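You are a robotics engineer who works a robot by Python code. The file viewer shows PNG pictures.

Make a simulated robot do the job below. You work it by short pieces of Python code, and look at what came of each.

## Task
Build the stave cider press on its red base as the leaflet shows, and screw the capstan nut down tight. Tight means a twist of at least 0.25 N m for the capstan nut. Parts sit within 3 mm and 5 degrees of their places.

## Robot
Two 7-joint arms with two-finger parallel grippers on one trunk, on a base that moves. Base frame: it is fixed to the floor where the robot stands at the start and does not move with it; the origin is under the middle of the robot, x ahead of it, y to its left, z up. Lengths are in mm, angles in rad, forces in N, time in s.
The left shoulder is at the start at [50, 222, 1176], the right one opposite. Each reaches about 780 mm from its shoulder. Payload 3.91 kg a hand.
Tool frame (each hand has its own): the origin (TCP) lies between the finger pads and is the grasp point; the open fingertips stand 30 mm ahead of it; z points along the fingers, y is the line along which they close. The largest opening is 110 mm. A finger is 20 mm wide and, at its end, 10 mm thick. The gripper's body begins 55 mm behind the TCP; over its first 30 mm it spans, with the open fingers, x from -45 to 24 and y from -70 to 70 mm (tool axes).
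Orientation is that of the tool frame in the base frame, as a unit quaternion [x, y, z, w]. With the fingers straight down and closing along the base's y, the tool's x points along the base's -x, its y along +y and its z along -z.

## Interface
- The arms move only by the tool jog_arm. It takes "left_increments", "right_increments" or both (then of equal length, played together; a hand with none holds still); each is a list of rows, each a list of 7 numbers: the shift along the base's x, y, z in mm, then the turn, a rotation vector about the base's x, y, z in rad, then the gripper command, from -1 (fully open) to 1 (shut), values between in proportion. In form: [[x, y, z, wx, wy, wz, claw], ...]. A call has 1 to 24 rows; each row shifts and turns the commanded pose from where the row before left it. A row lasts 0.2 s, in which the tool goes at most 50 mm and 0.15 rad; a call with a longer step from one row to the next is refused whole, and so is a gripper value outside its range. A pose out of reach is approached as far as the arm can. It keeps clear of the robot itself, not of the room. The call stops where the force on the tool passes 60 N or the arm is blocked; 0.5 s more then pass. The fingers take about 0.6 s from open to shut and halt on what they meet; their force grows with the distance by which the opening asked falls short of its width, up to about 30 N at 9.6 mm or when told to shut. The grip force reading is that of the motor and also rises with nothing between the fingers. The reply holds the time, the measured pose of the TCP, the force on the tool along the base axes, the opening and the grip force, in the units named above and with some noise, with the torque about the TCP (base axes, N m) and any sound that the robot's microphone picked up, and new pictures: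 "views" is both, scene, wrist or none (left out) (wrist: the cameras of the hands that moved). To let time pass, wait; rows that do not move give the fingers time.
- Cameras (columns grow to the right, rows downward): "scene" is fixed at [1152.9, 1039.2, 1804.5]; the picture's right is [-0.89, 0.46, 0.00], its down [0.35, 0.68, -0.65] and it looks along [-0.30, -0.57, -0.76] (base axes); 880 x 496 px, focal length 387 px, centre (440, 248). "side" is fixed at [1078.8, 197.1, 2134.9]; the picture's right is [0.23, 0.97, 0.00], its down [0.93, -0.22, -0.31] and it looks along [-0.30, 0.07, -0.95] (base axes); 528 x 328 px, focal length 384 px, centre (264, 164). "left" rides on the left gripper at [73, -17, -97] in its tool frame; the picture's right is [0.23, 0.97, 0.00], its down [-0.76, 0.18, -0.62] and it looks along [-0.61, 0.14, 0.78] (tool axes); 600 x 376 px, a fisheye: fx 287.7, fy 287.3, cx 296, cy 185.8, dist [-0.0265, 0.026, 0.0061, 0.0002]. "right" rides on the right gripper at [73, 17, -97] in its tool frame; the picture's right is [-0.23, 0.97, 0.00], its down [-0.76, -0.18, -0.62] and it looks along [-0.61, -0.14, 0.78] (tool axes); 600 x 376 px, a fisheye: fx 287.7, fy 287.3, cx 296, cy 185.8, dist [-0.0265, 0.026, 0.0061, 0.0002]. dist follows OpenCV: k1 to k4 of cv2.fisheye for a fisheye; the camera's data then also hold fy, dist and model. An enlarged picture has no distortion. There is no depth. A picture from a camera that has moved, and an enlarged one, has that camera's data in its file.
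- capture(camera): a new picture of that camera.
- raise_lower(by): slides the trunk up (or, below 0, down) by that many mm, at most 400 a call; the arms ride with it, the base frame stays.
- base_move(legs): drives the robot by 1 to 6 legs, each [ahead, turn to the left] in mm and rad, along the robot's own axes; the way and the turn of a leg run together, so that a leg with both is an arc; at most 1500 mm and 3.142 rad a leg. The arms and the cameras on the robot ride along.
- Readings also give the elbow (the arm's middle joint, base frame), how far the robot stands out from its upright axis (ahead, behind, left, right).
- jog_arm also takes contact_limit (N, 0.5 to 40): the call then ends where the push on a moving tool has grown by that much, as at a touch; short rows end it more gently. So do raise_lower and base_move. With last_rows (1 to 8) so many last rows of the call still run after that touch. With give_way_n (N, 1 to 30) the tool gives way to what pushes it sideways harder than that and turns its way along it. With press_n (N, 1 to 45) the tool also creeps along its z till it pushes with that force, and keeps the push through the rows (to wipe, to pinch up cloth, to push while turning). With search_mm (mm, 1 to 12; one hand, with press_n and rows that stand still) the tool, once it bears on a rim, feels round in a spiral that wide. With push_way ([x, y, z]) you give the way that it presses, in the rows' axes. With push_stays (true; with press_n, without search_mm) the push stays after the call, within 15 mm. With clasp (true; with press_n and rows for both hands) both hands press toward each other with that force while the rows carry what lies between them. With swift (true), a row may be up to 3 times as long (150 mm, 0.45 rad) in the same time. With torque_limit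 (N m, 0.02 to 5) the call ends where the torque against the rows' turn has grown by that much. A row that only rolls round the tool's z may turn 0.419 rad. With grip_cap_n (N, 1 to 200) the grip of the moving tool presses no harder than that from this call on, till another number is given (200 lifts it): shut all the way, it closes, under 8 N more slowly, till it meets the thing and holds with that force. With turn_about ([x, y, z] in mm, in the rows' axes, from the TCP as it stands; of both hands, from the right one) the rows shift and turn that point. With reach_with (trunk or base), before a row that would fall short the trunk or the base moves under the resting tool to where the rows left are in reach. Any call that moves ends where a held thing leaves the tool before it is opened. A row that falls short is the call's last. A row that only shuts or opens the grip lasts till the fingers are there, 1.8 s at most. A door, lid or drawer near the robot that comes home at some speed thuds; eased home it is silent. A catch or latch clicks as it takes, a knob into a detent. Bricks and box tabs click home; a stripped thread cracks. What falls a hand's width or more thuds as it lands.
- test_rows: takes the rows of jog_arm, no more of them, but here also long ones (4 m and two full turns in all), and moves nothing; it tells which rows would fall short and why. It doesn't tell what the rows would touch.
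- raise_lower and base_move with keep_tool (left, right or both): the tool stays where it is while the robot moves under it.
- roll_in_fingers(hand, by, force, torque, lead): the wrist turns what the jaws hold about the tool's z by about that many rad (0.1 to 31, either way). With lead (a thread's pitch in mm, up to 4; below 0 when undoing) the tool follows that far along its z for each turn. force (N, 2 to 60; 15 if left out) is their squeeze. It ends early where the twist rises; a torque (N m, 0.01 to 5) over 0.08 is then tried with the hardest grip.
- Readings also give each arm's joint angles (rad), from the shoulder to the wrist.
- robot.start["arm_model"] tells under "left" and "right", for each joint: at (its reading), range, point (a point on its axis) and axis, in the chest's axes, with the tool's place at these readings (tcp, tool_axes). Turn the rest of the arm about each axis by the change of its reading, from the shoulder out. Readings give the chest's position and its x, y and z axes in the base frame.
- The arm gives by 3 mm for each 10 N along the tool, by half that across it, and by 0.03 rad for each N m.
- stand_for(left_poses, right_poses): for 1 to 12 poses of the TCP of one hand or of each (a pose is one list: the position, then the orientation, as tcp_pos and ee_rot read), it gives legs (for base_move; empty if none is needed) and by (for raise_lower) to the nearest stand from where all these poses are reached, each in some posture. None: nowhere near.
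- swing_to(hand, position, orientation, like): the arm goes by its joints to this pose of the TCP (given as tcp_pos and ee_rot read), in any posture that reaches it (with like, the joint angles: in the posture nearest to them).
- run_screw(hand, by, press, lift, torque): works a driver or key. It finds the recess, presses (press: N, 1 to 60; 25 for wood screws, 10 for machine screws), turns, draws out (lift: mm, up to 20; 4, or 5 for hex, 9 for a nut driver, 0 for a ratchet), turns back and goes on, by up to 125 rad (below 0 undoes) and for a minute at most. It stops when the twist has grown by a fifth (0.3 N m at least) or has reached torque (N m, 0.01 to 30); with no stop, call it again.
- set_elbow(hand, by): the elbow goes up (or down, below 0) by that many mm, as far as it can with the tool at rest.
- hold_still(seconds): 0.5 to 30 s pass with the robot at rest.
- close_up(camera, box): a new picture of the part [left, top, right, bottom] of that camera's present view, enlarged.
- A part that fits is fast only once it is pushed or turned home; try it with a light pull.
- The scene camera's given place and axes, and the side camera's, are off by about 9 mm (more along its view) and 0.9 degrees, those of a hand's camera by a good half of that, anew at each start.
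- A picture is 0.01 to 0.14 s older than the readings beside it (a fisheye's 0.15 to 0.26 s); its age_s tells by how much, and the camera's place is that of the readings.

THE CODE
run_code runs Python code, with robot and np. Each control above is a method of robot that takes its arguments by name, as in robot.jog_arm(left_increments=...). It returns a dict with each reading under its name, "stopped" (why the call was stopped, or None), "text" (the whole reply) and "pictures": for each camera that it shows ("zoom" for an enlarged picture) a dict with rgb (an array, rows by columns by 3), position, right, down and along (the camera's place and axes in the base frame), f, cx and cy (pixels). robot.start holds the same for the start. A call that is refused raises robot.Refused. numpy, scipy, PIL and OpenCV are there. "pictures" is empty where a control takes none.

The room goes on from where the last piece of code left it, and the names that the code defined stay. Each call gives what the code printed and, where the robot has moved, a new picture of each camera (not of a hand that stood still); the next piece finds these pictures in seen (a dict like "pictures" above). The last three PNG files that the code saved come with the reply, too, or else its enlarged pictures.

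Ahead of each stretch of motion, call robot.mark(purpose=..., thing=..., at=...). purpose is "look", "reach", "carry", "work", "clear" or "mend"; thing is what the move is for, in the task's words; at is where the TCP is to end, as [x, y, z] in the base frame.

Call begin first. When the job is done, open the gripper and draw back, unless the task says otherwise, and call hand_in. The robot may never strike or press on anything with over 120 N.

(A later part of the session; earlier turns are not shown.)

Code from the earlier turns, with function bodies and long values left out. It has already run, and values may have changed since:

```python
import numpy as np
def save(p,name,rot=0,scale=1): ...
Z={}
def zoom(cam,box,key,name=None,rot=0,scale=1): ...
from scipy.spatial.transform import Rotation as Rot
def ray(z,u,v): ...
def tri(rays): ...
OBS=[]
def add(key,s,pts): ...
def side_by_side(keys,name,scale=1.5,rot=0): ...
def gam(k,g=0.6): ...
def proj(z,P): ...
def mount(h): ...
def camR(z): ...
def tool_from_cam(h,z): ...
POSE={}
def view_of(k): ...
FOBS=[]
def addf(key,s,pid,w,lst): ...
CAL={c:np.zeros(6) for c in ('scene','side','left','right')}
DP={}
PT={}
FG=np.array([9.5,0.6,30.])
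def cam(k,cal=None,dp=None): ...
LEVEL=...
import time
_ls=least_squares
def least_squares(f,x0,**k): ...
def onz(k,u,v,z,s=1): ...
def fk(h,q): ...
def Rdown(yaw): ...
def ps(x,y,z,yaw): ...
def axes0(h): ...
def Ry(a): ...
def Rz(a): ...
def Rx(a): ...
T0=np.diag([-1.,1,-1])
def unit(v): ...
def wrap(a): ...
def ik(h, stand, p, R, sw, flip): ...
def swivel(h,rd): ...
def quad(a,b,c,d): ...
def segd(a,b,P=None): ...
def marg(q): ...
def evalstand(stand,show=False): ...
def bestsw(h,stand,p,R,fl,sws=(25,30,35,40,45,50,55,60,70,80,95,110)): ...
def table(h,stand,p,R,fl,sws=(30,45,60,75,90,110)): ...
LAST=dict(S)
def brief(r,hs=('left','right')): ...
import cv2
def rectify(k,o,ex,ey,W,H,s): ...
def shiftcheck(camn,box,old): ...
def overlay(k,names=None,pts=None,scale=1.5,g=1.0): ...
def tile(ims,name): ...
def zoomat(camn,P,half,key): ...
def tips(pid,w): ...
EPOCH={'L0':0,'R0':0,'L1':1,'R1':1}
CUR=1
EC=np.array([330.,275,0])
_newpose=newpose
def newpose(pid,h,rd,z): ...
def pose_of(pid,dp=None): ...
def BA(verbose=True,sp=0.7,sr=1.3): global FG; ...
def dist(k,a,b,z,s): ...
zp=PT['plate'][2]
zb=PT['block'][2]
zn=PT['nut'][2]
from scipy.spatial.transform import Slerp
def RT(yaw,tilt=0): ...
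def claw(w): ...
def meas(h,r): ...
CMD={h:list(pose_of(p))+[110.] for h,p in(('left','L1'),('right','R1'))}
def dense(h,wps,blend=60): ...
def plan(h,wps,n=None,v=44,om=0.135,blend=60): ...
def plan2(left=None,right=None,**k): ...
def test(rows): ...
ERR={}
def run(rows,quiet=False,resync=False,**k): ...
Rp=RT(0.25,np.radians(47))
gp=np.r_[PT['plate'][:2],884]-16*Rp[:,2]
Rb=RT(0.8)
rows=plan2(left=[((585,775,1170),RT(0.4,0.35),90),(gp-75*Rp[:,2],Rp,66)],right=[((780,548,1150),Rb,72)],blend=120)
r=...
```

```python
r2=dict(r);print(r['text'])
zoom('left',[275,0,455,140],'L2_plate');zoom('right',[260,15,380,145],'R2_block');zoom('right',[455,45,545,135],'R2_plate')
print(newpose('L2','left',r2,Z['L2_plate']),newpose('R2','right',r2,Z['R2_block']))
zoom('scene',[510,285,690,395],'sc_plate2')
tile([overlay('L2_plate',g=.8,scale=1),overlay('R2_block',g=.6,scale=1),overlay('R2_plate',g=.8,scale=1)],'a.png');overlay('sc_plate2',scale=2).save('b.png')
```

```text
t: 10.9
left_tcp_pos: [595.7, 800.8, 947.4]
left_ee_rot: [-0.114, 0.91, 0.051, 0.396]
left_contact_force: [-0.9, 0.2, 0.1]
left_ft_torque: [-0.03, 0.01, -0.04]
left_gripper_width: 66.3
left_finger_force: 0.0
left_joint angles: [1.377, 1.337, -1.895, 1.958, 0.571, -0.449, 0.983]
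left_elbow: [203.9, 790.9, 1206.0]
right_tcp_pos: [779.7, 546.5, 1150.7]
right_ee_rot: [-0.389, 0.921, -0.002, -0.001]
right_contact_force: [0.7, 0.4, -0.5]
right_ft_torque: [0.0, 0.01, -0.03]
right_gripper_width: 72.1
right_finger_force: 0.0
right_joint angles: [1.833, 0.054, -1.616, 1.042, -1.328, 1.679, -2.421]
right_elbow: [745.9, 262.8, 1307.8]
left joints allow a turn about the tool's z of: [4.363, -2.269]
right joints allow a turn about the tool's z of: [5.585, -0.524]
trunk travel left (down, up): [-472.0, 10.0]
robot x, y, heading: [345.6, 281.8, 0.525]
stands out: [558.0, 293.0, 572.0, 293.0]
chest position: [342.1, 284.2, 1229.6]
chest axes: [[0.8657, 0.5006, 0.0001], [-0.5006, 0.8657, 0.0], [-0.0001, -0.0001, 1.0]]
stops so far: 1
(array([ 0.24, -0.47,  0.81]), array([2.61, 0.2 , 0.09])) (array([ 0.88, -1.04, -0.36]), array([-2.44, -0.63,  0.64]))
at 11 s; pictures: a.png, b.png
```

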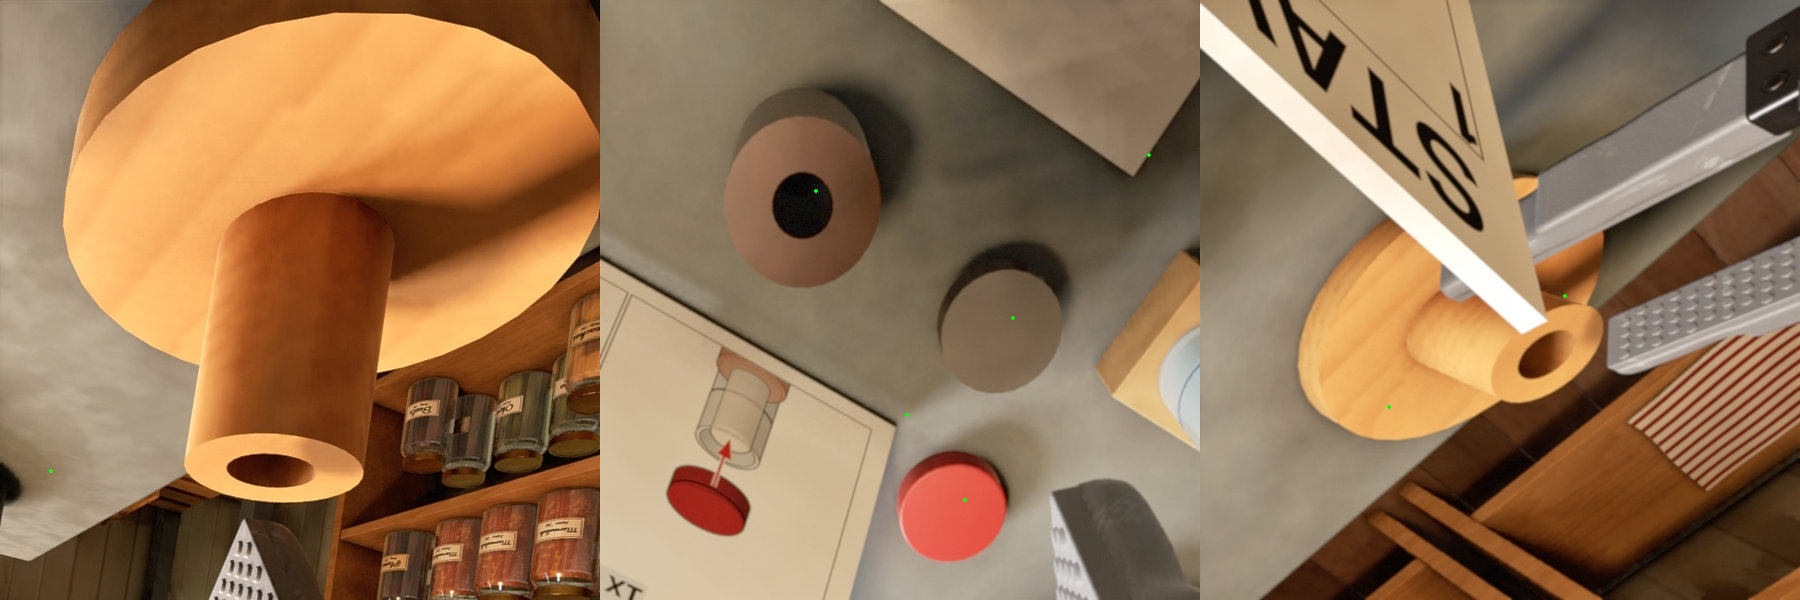

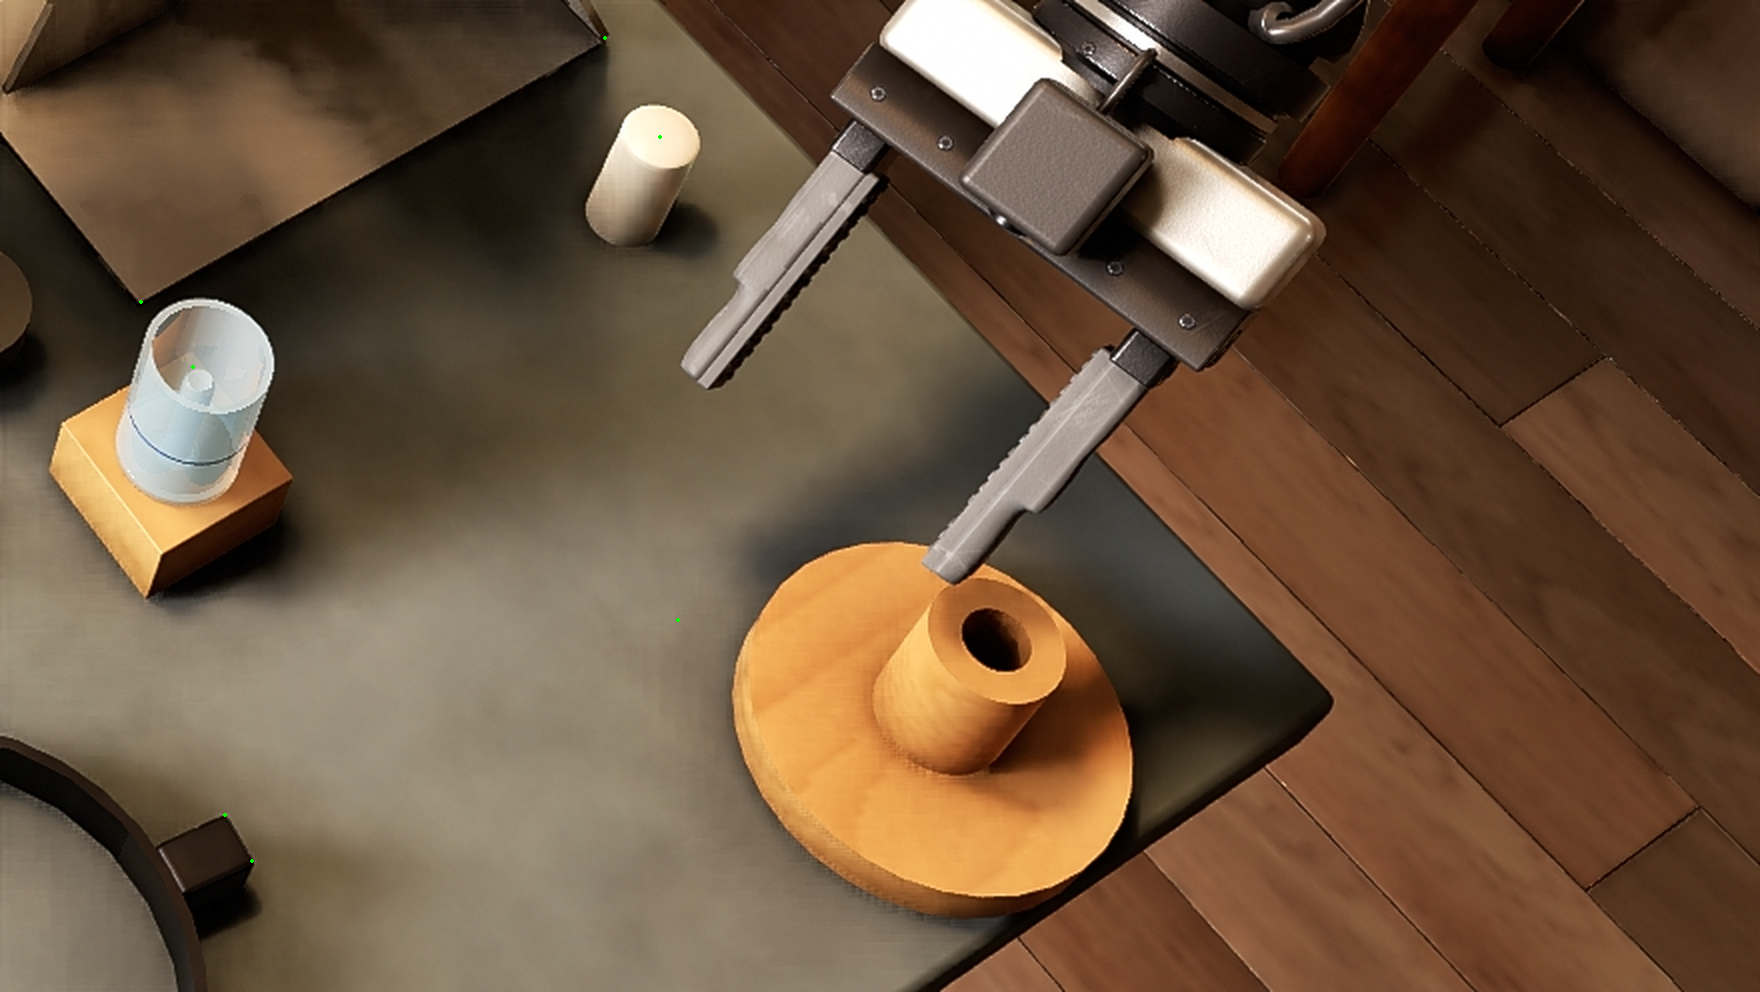

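```python
old={k:Z[k] for k in ['L2_plate','R2_block','R2_plate','sc_plate2']}
time.sleep(0.5)
zoom('left',[275,0,455,140],'L2_plate');zoom('right',[260,15,380,145],'R2_block');zoom('right',[455,45,545,135],'R2_plate');zoom('scene',[510,285,690,395],'sc_plate2')
def gray(z):return cv2.cvtColor(np.ascontiguousarray(z['rgb']).astype(np.uint8),cv2.COLOR_RGB2GRAY)
for k in old:print(k,cv2.phaseCorrelate(gray(old[k]).astype(np.float32),gray(Z[k]).astype(np.float32)),old[k]['position'],Z[k]['position'],Z[k]['age_s'])
zoom('left',[10,0,280,160],'L2_far');zoomat('scene',POSE['R2'][1],41,'sc_R2')
tile([overlay('L2_far',g=.6,scale=1.5),overlay('R2_block',pts=tips('R2',72.1),g=.6,scale=1.5)],'a.png');overlay('sc_plate2',pts=tips('L2',66.3),scale=2).save('b.png');overlay('sc_R2',pts=tips('R2',72.1),scale=2).save('c.png')
```

```text
L2_plate ((-0.002355786629038903, -0.004347633312477228), 0.9885134231567383) [482.7 754.9 959.3] [482.7 754.9 959.3] 0.193
R2_block ((-0.005274844468658557, 0.0006075034686432446), 1.020155786895752) [ 715.8  507.3 1248.2] [ 715.8  507.3 1248.2] 0.217
R2_plate ((0.003862801948116612, 0.0032798148273514016), 1.0412011077880858) [ 715.8  507.3 1248.2] [ 715.8  507.3 1248.2] 0.217
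sc_plate2 ((-0.002006054320304429, -0.004413452919834526), 0.9991422522650825) [1152.9 1039.2 1804.5] [1152.9 1039.2 1804.5] 0.108
at 11 s; pictures: a.png, b.png, c.png
```

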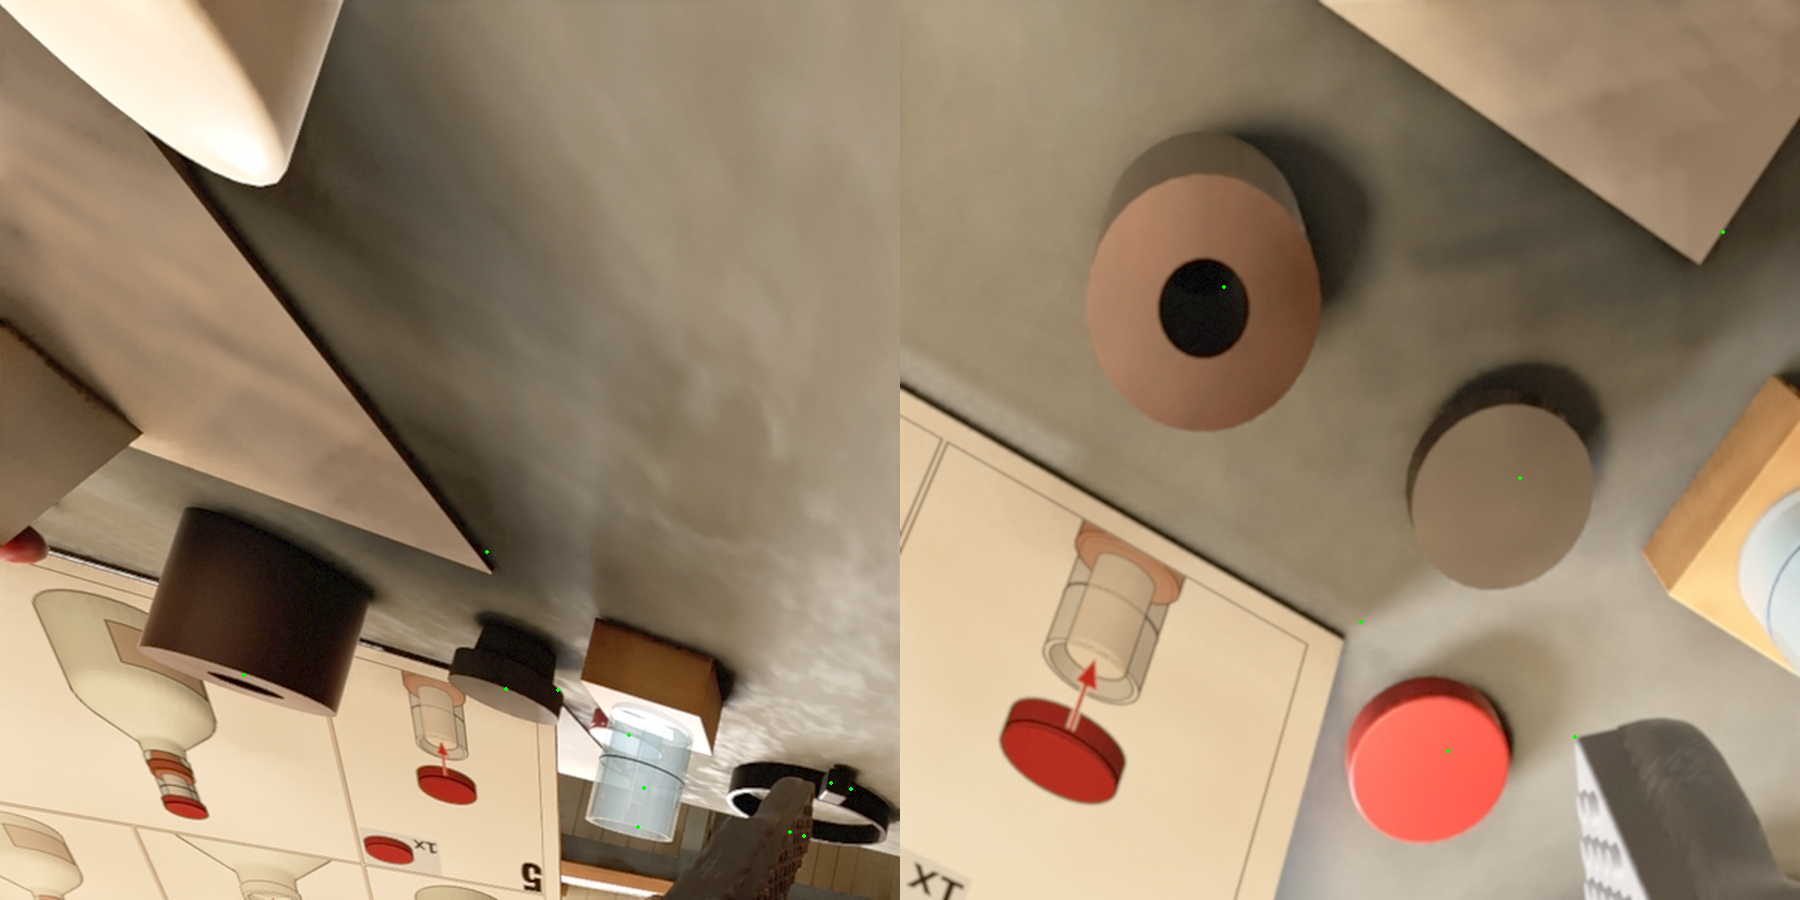

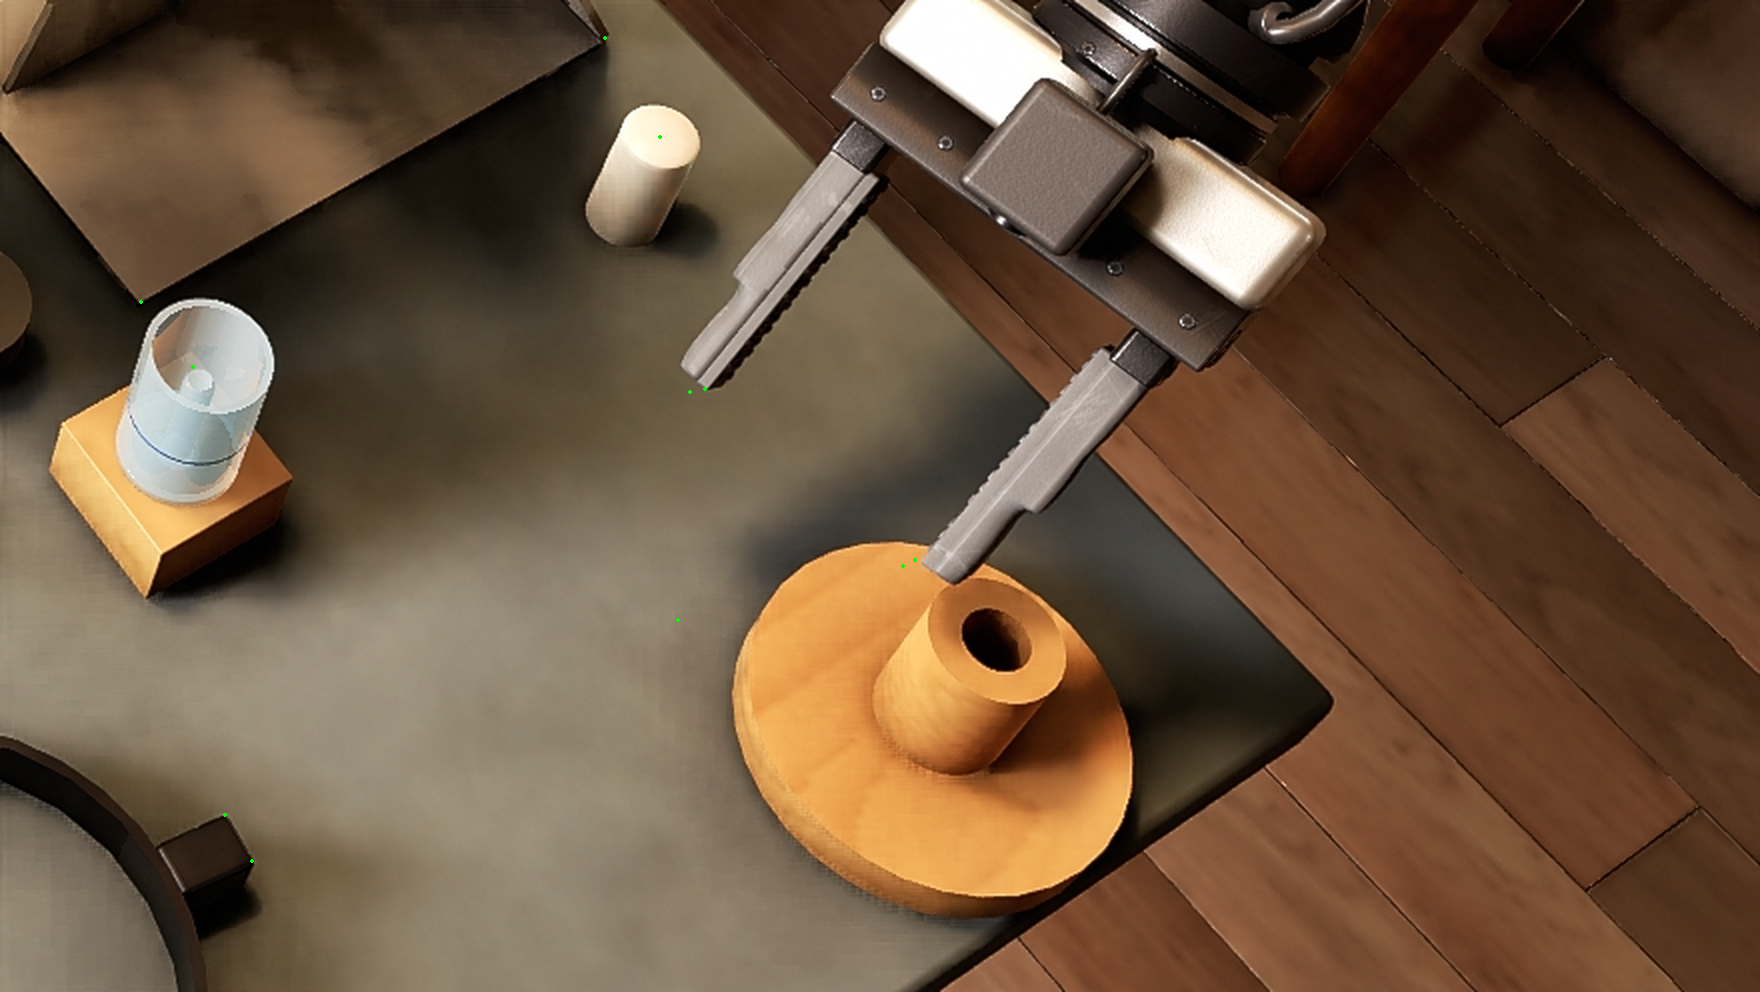

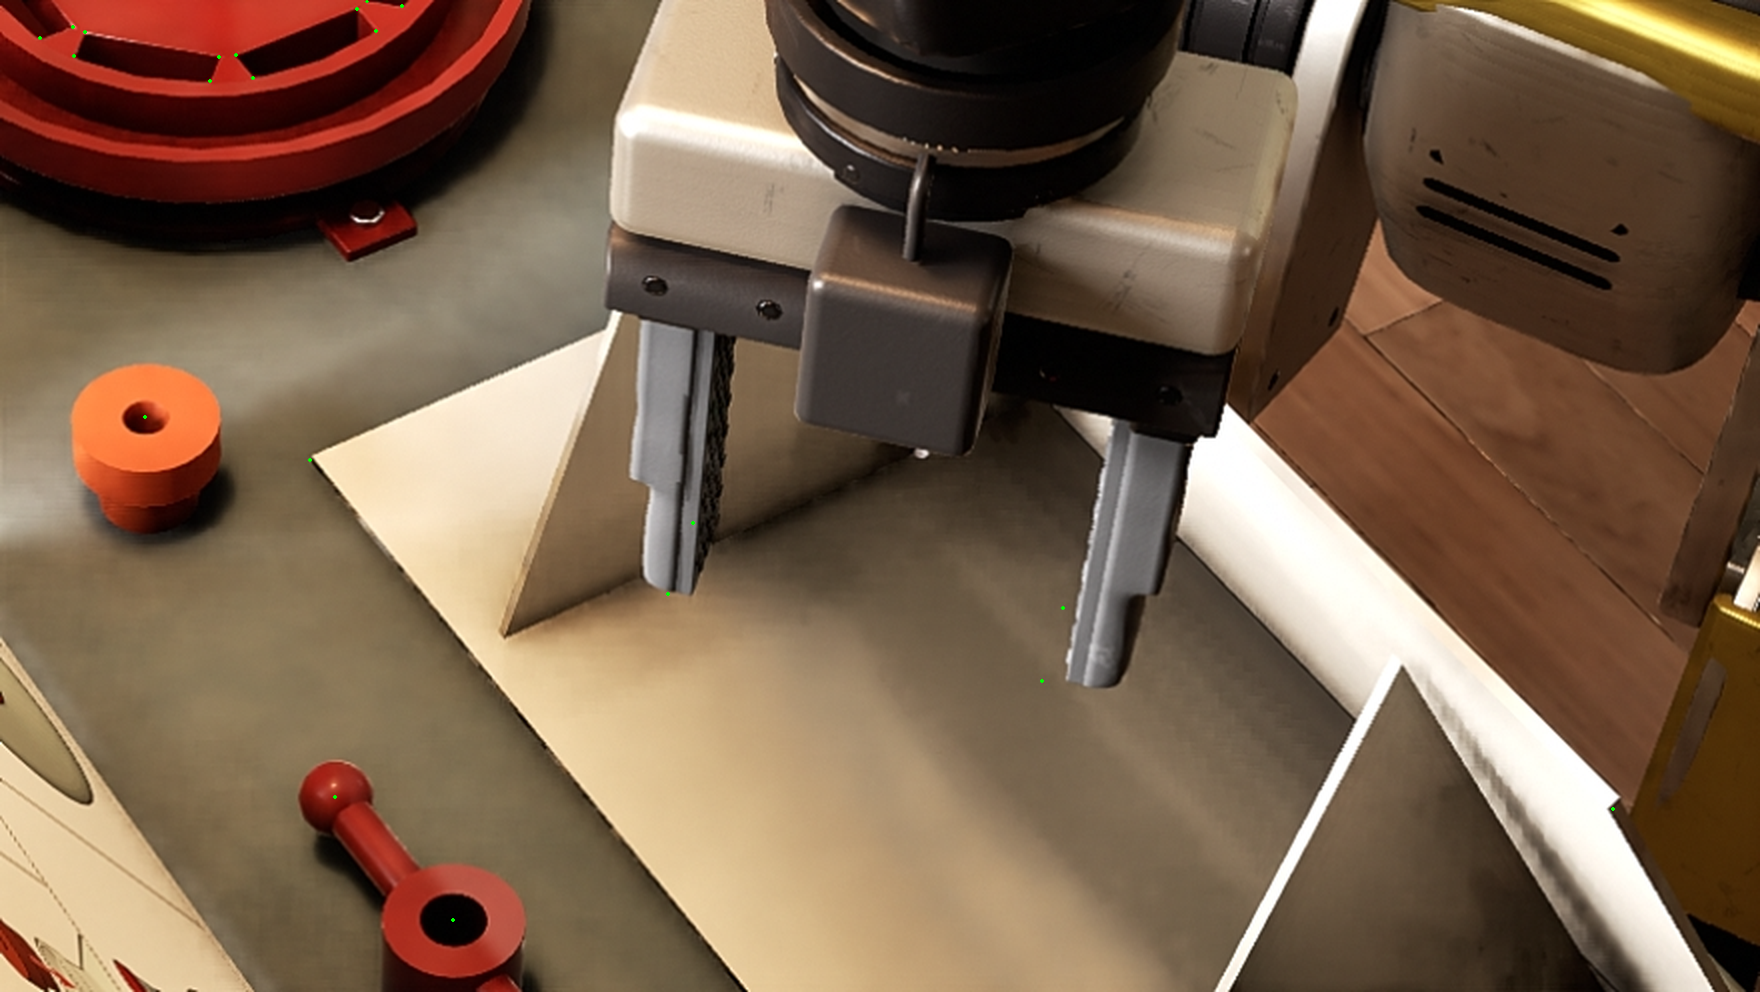

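```python
CUR=2;EPOCH['L2']=EPOCH['R2']=2
add('R2_block',1.5,{'block':(304,307.5),'tabLf1P':(800,264),'tabLf2NP':(444,639),'disc':(602,497),'redcap':(528,767)})
add('L2_far',1.5,{'block':(247,684),'tabLf1P':(492,573),'disc':(506,697)})
add('L2_plate',1,{'plate2':(270.5,470.5)});add('R2_plate',1,{'plate2':(345.5,354)});add('sc_plate2',2,{'plate2':(996.5,640)})
addf('sc_R2',2,'R2',72.1,[(-1,-1,692,596),(-1,1,1066,683)]);addf('sc_plate2',2,'L2',66.3,[(-1,-1,708,390),(-1,1,921,563)]);addf('R2_block',1.5,'R2',72.1,[(1,1,674,739)])
BA()
for n in ['screwtop','t00p','t31m','nut','block','plate','plate2','lugN1','lugN2','lugF1','lugF2','lf1TM','lf1TP','tabNR','s0ia']:print(n,PT[n])
```

```text
scene [ 1.01 -3.5  -8.76 -1.69 -2.91  8.92] +- [1.37 1.3  1.41 0.66 0.98 1.92]
side [ -7.01   4.26  -9.8   -1.48 -11.82  -0.94] +- [1.99 1.8  1.83 1.06 1.43 1.95]
left [-9.87  4.12  3.29  2.91 -8.93  1.1 ] +- [0.25 0.23 0.5  1.21 1.45 1.08]
right [ 0.3   1.62  3.32 -0.47 -3.66  0.64] +- [0.24 0.22 0.5  1.07 1.25 1.12]
L0 [0.63 0.   0.46 0.58 0.11 1.14]
R0 [-0.63  0.    0.79 -0.33 -0.28 -0.57]
L1 [-0.14 -0.54 -0.49 -0.98 -0.84 -0.34]
R1 [ 0.15  0.56  0.49 -1.02 -1.4  -0.02]
L2 [ 0.3  -0.29 -1.44 -0.92 -0.5   0.28]
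R2 [-0.27  0.26  0.37  0.61  1.87 -0.11]
('E', 0) [ 0.44  1.1  -3.15]
('E', 1) [  1.72   3.85 -11.2 ]
fg [ 9.75  0.82 29.78] {'sd_base': 0.51, 'L0_base': 0.46, 'R0_base': 0.39, 'sc_base': 0.53, 'sc_rack': 0.36, 'sd_rack': 0.36, 'R0_rack': 0.3, 'sd_nut': 0.22, 'sc_mid': 0.54, 'sd_plate': 0.26, 'sc_hoop': 0.41, 'sd_hoop': 0.62, 'sc_base2': 0.52, 'sc_leaf': 0.35, 'sd_leaf': 0.42, 'L1_plate': 0.46, 'L1_hoop': 0.31, 'R1_nut': 0.23, 'R1_base': 0.41, 'R2_block': 0.46, 'L2_far': 0.44, 'L2_plate': 0.41, 'R2_plate': 2.85, 'sc_plate2': 30.05} fing [0.41 1.68 0.67 1.4  0.48 0.36 0.46 0.45 1.33 1.09 1.38 1.41 0.34 0.19 0.8  1.05 0.7  0.93 1.71 0.6  1.63 0.47 0.55 0.43]
screwtop [ 687.26   52.77 1038.37] sd [1.25 1.22 0.66]
screwtop [ 687.26   52.77 1038.37]
t00p [ 620.16 -146.8   963.91]
t31m [ 780.72 -237.73  963.71]
nut [792.56 406.99 869.55]
block [772.17 548.78 896.85]
plate [667.11 817.28 902.83]
plate2 [614.21 850.27 901.67]
lugN1 [791.76 795.05 860.03]
lugN2 [792.78 809.11 860.07]
lugF1 [974.46 783.52 858.54]
lugF2 [975.33 798.37 859.18]
lf1TM [ 697.43  222.13 1103.53]
lf1TP [ 673.06  642.63 1102.46]
tabNR [ 541.71 -288.11  841.11]
s0ia [743.71  34.72 886.49]
at 11 s; pictures: none, as the robot has not moved
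```

```python
for o in OBS:
    if o[1]=='plate2':print(o[0],Z[o[0]]['age_s'],onz(o[0],o[2],o[3],902))
for i in range(4):
    z=zoom('scene',[510,285,690,395],'sc_tmp');a=gray(Z['sc_plate2']);b=gray(z)
    p1,_,_=cv2.calcOpticalFlowPyrLK(a,b,np.array([[498,320]],np.float32),None,winSize=(51,51));print(z['age_s'],p1)
zoomat('side',PT['plate2'],30,'sd_plate2');overlay('sd_plate2',scale=2).save('a.png')
```

```text
L2_plate 0.193 [613.73 850.01 902.  ]
R2_plate 0.217 [615.02 848.42 902.  ]
sc_plate2 0.108 [593.74 860.61 902.  ]
0.108 [[498. 320.]]
0.108 [[498. 320.]]
0.108 [[498. 320.]]
0.108 [[498. 320.]]
at 11 s; pictures: a.png
```

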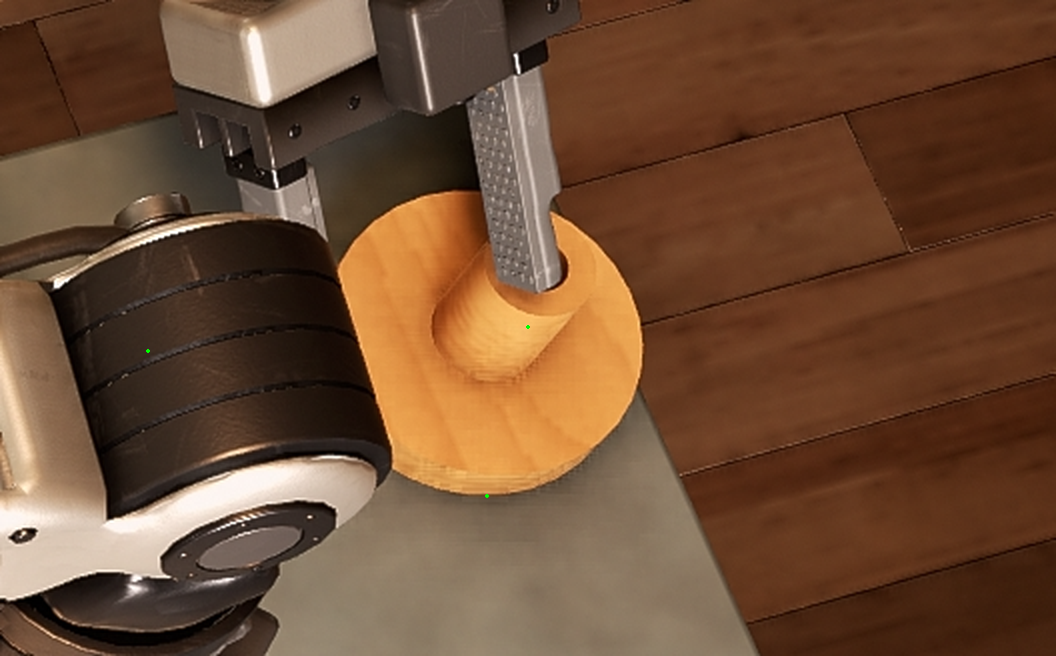

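```python
OBS[:]=[o for o in OBS if o[1]!='plate2']
gb=np.r_[PT['block'][:2],898]
robot.mark(purpose='reach',thing='spacer block',at=gb.round().tolist())
r=robot.set_elbow(hand='right',by=50);brief(r);r3=dict(r)
zoom('scene',[510,285,690,395],'sc_plate3');zoomat('side',(590,862,902),30,'sd_plate3')
zoom('left',[300,0,500,150],'L3_plate');zoom('right',[260,15,380,145],'R3_block');zoom('right',[455,25,545,115],'R3_plate')
print(newpose('L3','left',r3,Z['L3_plate']),newpose('R3','right',r3,Z['R3_block']))
tile([overlay('L3_plate',g=.8,scale=1),overlay('R3_block',g=.6,scale=1),overlay('R3_plate',g=.8,scale=1)],'a.png');overlay('sc_plate3',pts=tips('L3',66.3),scale=2).save('b.png');overlay('sd_plate3',scale=2).save('c.png')
```

```text
t 12.4 stopped None | base [345.6, 281.8, 0.525] chest [342.0, 284.3, 1230.0]
  left [595.2 800.9 947.5] yaw 0.359 tilt(y,x) -0.788 0.262 F [0.2, 0.2, -0.7] T [-0.03, -0.01, 0.04] w 66.3 gf 0.0
     q [1.377, 1.337, -1.895, 1.958, 0.569, -0.449, 0.983] elbow [203.9, 790.9, 1206.0] sw 74
  right [ 778.1  547.  1151.8] yaw 0.797 tilt(y,x) 0.000 -0.000 F [-0.7, -1.1, 0.0] T [-0.02, 0.04, 0.01] w 72.1 gf 0.1
     q [2.047, 0.002, -2.018, 1.045, -0.937, 1.47, -2.515] elbow [721.2, 264.2, 1359.1] sw 55
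  * stops so far : 1
(array([-0.04, -0.52,  0.69]), array([ 2.42,  0.33, -0.37])) (array([-0.71, -0.64,  0.24]), array([ 0.81, -0.11, -1.75]))
at 12 s; pictures: scene, side, a.png, b.png, c.png
```

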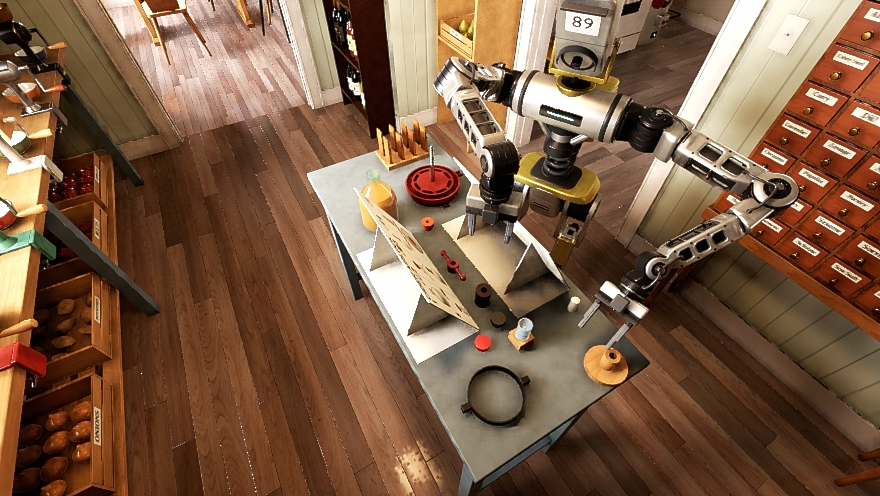

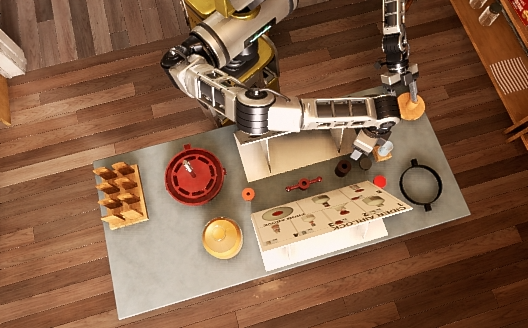

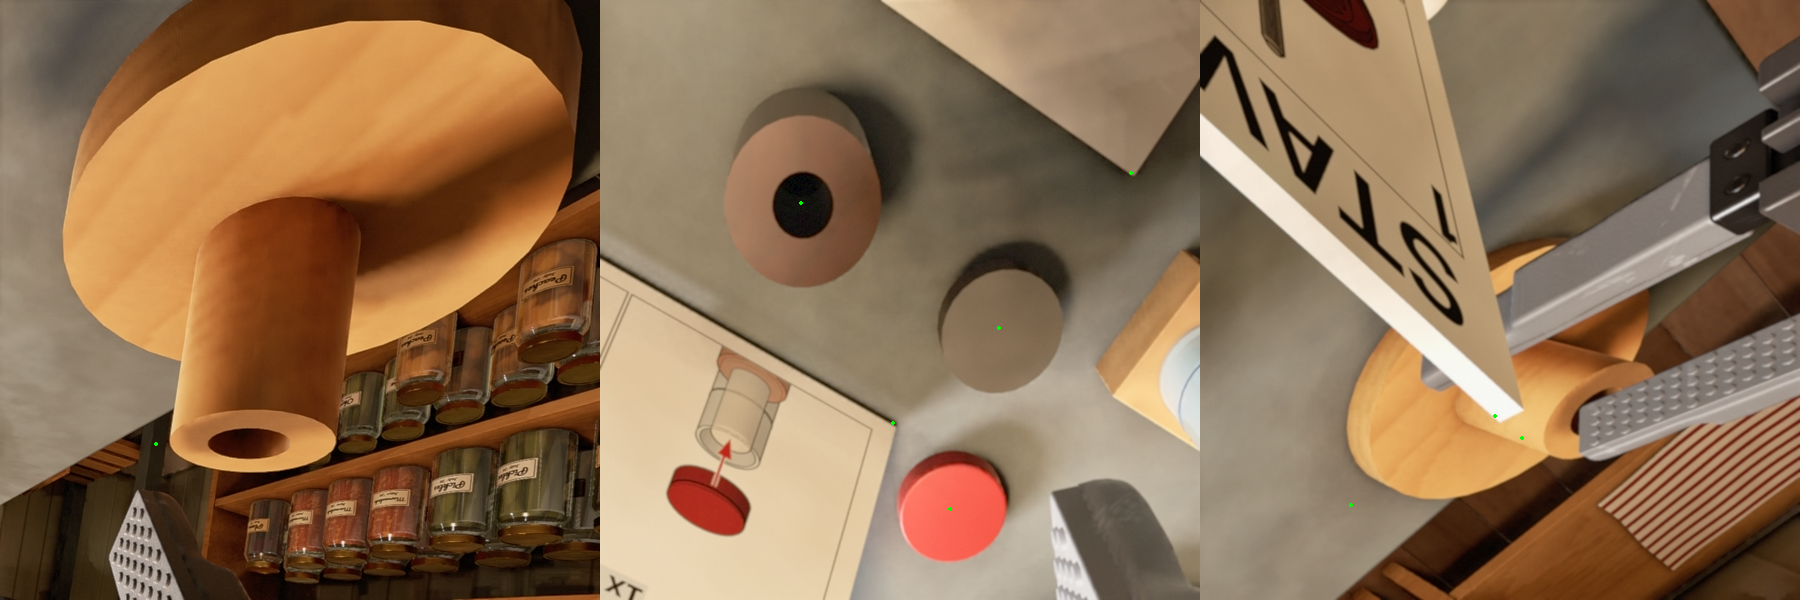

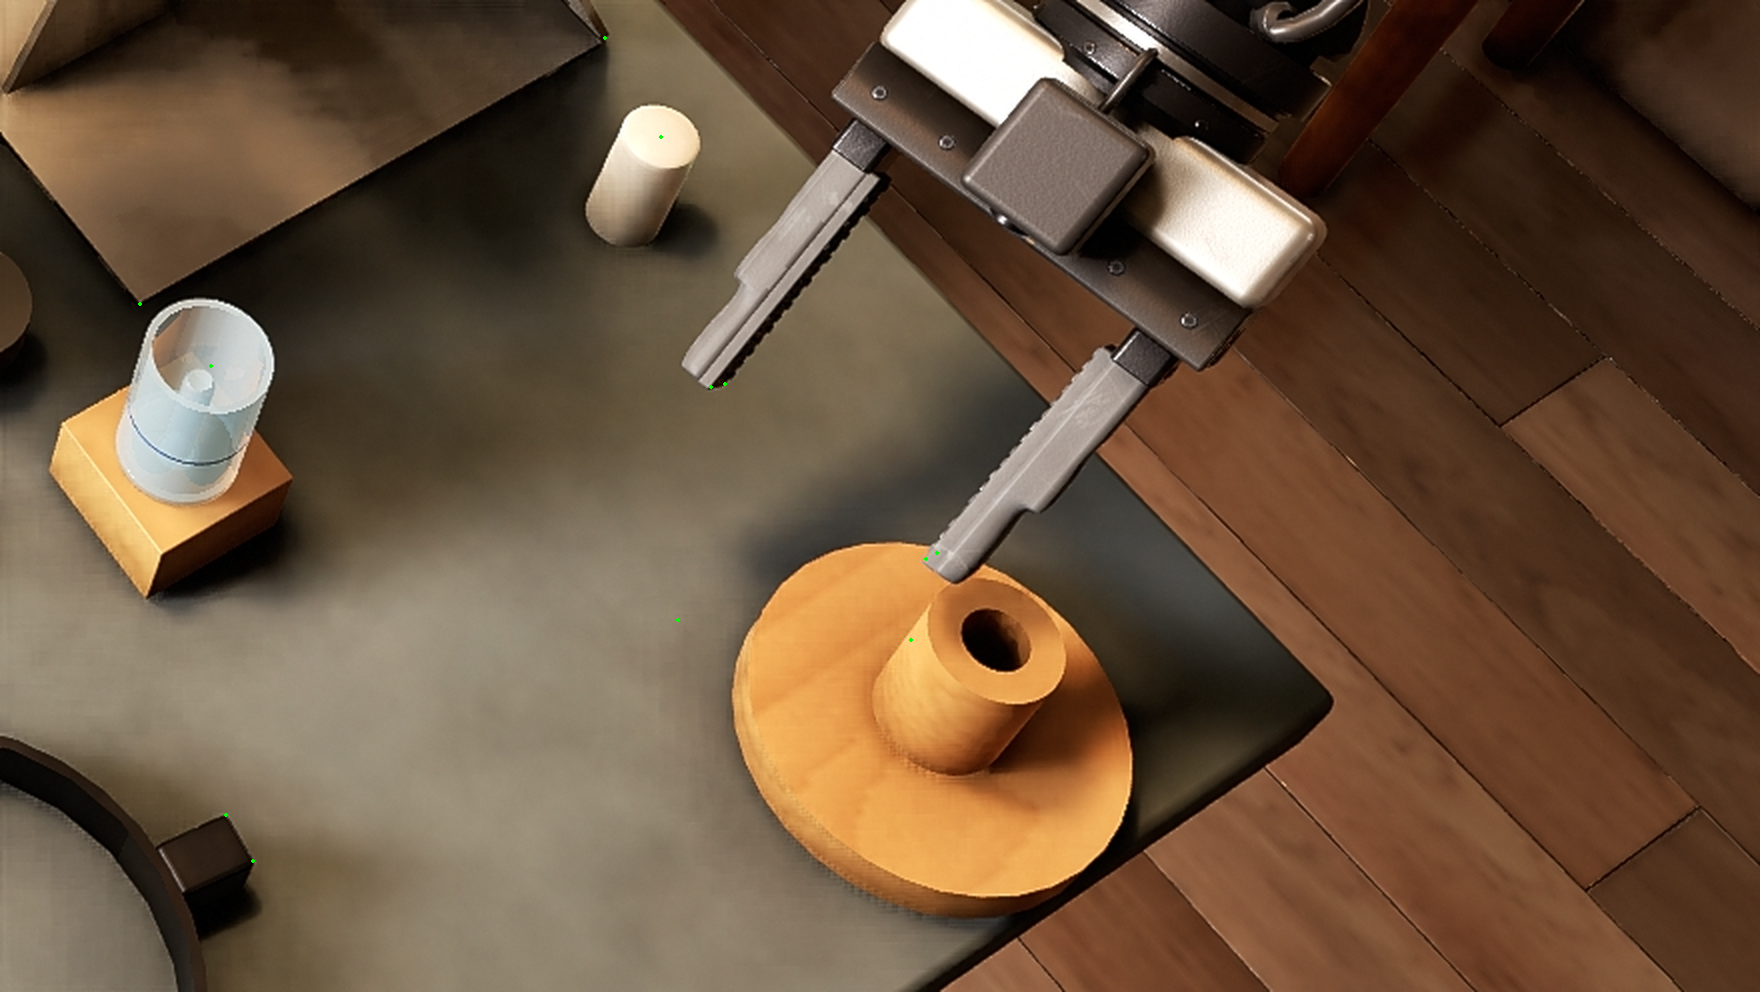

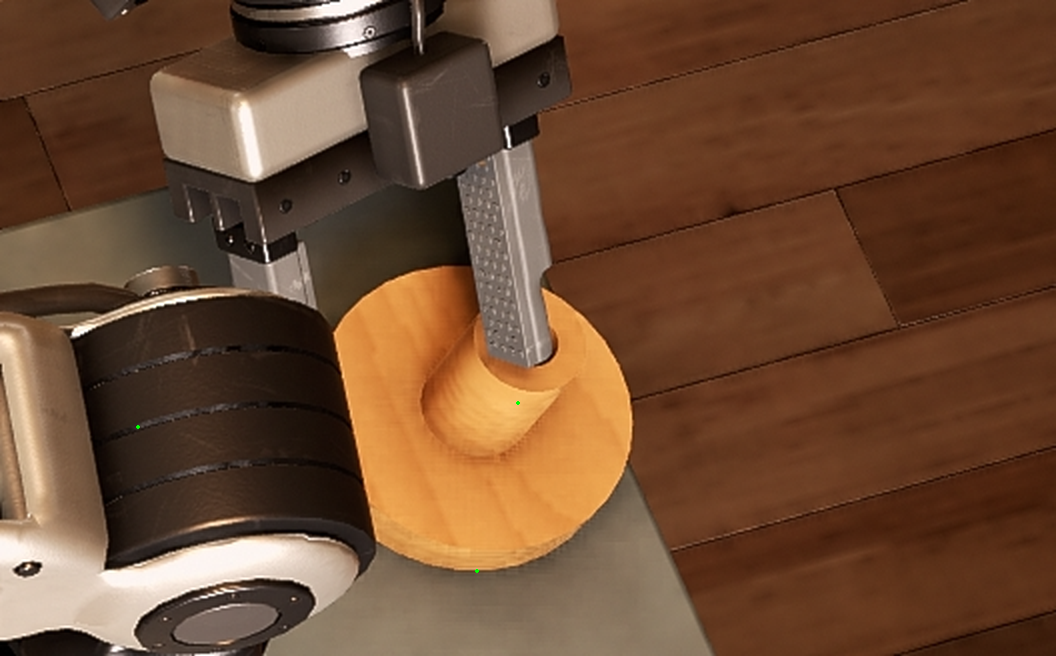

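```python
add('L3_plate',1,{'plate3':(248.5,441.5)});add('sc_plate3',2,{'plate3':(996.5,640)})
add('R3_block',1,{'block':(202.7,205),'tabLf1P':(533.3,176),'tabLf2NP':(296,426),'disc':(401.3,331.3),'redcap':(352,511.3)})
x,e=tri([ray(cam(o[0]),o[2],o[3]) for o in OBS if o[1]=='plate3']);print(x,e);PT['plate3']=x;PT.pop('plate2')
CMD['left'][0]=(pose_of('L2')[0]+pose_of('L3')[0]+CMD['left'][0])/3;CMD['right'][0]=(pose_of('R2')[0]+pose_of('R3')[0])/2
CMD['right'][1]=Rot.from_matrix([pose_of('R2')[1],pose_of('R3')[1],CMD['right'][1]]).mean().as_matrix()
Rp=RT(0.7,np.radians(47));gp=np.r_[x[:2],886]-16*Rp[:,2]
rows=plan2(left=[(gp+[-10,-8,50],Rp,66),(gp,None,None)],right=[(gb+[2,0,80],Rb,72),(gb,None,None)],blend=20,v=36)
if test(rows):
    robot.mark(purpose='reach',thing='pressing plate (left hand) and spacer block (right hand)',at=gp.round().tolist())
    r=run(rows)
```

```text
[594.13 861.16 903.17] [0.4554187790641078, 0.4554187790642725]
10 rows: every row is in reach
t 14.8 stopped None | base [345.6, 281.8, 0.525] chest [343.0, 282.6, 1229.6]
  left [584.2 854.7 896.8] yaw 0.896 tilt(y,x) -0.596 0.607 F [-0.6, -0.9, -0.3] T [0.03, -0.03, -0.02] w 66.3 gf 0.1
     q [1.159, 1.213, -1.782, 1.819, 0.237, -0.73, 1.571] elbow [233.5, 794.8, 1175.7] sw 73
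  right [773.7 548.7 896.1] yaw 0.797 tilt(y,x) 0.003 -0.003 F [-0.5, -1.3, -0.2] T [0.0, 0.03, 0.0] w 72.1 gf 0.1
     q [1.571, -0.066, -2.18, 0.995, -1.206, 1.073, -2.449] elbow [735.1, 293.3, 1215.2] sw 58
  * left joints allow a turn about the tool's z of : [5.061, -3.316]
  * right joints allow a turn about the tool's z of : [5.585, -0.524]
  * stops so far : 1
   left meas-cmd [ 0.15  0.3  -0.29] [-2.59 -3.33  2.66]
   right meas-cmd [ 2.3  -0.06 -1.77] [-3.22  2.31 -2.42]
at 15 s; pictures: scene, right, left, side
```

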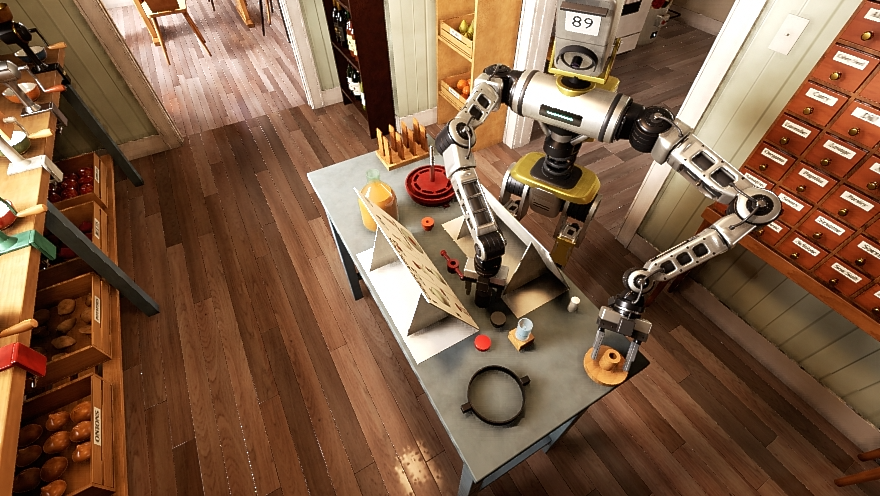

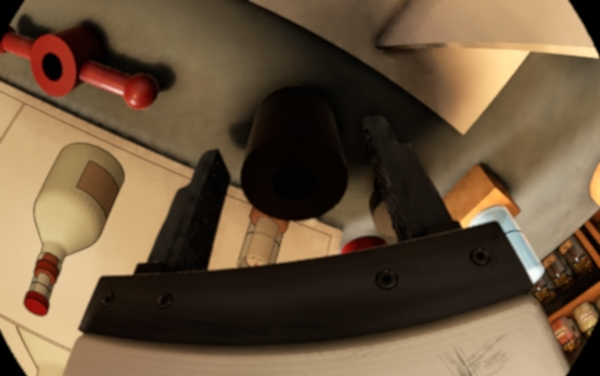

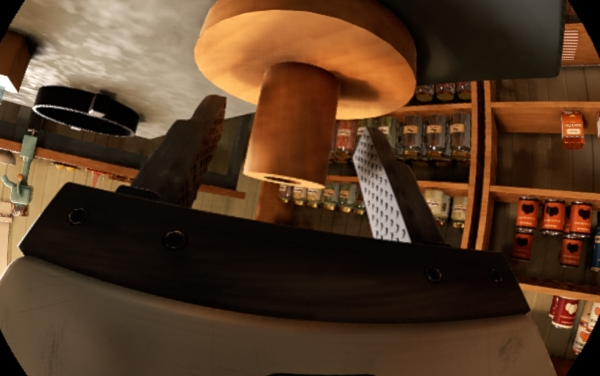

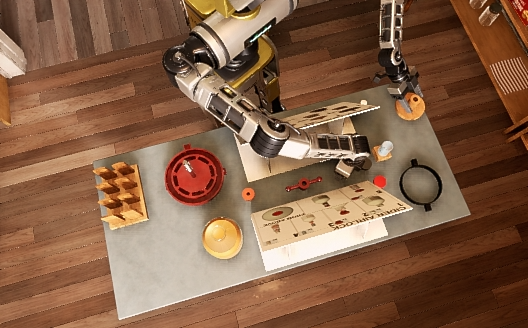

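```python
def grip(quiet=False,**hw):
    k={a:hw.pop(a) for a in list(hw) if a not in('left','right')}
    return run({h:[[0,0,0,0,0,0,claw(w)]] for h,w in hw.items()},quiet=quiet,**k)
r4=dict(r)
zoom('right',[0,0,180,130],'R4_nut');print(newpose('R4','right',r4,Z['R4_nut']))
r=grip(left=0,right=0);r5=dict(r)
zoom('left',[185,0,425,200],'L5_plate');zoom('right',[215,75,375,235],'R5_block')
print(newpose('L5','left',r5,Z['L5_plate']),newpose('R5','right',r5,Z['R5_block']))
def circ(c,r,ax=(0,0,1),n=36):
    ax=unit(ax);a=unit(np.cross(ax,[1,0,0] if abs(ax[0])<.9 else [0,1,0]));b=np.cross(ax,a)
    return [np.array(c)+r*(a*np.cos(t)+b*np.sin(t)) for t in np.linspace(0,2*np.pi,n,endpoint=False)]
pl=PT['plate3']
tile([overlay('L5_plate',[],circ(pl,18)+circ(pl-[0,0,47],52)+circ(pl-[0,0,47],18),1.5,.8),overlay('R5_block',[],circ(PT['block'],23)+circ(PT['block'],9.2),1.5,.4)],'a.png')
```

```text
(array([-1.55, -0.03, -0.27]), array([-0.37,  1.19, -1.84]))
t 15.9 stopped None | base [345.6, 281.8, 0.525] chest [342.9, 282.6, 1229.6]
  left [584.2 854.5 896.7] yaw 0.892 tilt(y,x) -0.594 0.606 F [0.9, -0.8, 0.2] T [0.04, 0.04, -0.02] w 34.1 gf 30.3
     q [1.159, 1.213, -1.782, 1.82, 0.236, -0.731, 1.571] elbow [233.5, 794.8, 1175.7] sw 73
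  right [773.5 548.7 896. ] yaw 0.799 tilt(y,x) 0.002 -0.001 F [-1.4, 0.3, -1.1] T [-0.01, 0.02, -0.02] w 44.1 gf 29.8
     q [1.571, -0.066, -2.18, 0.997, -1.208, 1.073, -2.447] elbow [735.1, 293.3, 1215.2] sw 58
  * left_mean force : [0.06, -0.16, -0.02]
  * right_mean force : [0.05, -0.08, 0.14]
  * left joints allow a turn about the tool's z of : [5.061, -3.316]
  * right joints allow a turn about the tool's z of : [5.585, -0.524]
  * stops so far : 1
   left meas-cmd [ 0.13  0.13 -0.4 ] [-1.17 -1.4   1.66]
   right meas-cmd [ 2.12 -0.11 -1.86] [-1.95  1.61 -0.98]
(array([-2.23,  1.5 ,  0.38]), array([ 3.25,  0.68, -0.69])) (array([-1.57,  0.06, -0.29]), array([2.34, 0.47, 0.52]))
at 16 s; pictures: scene, right, left, side, a.png
```

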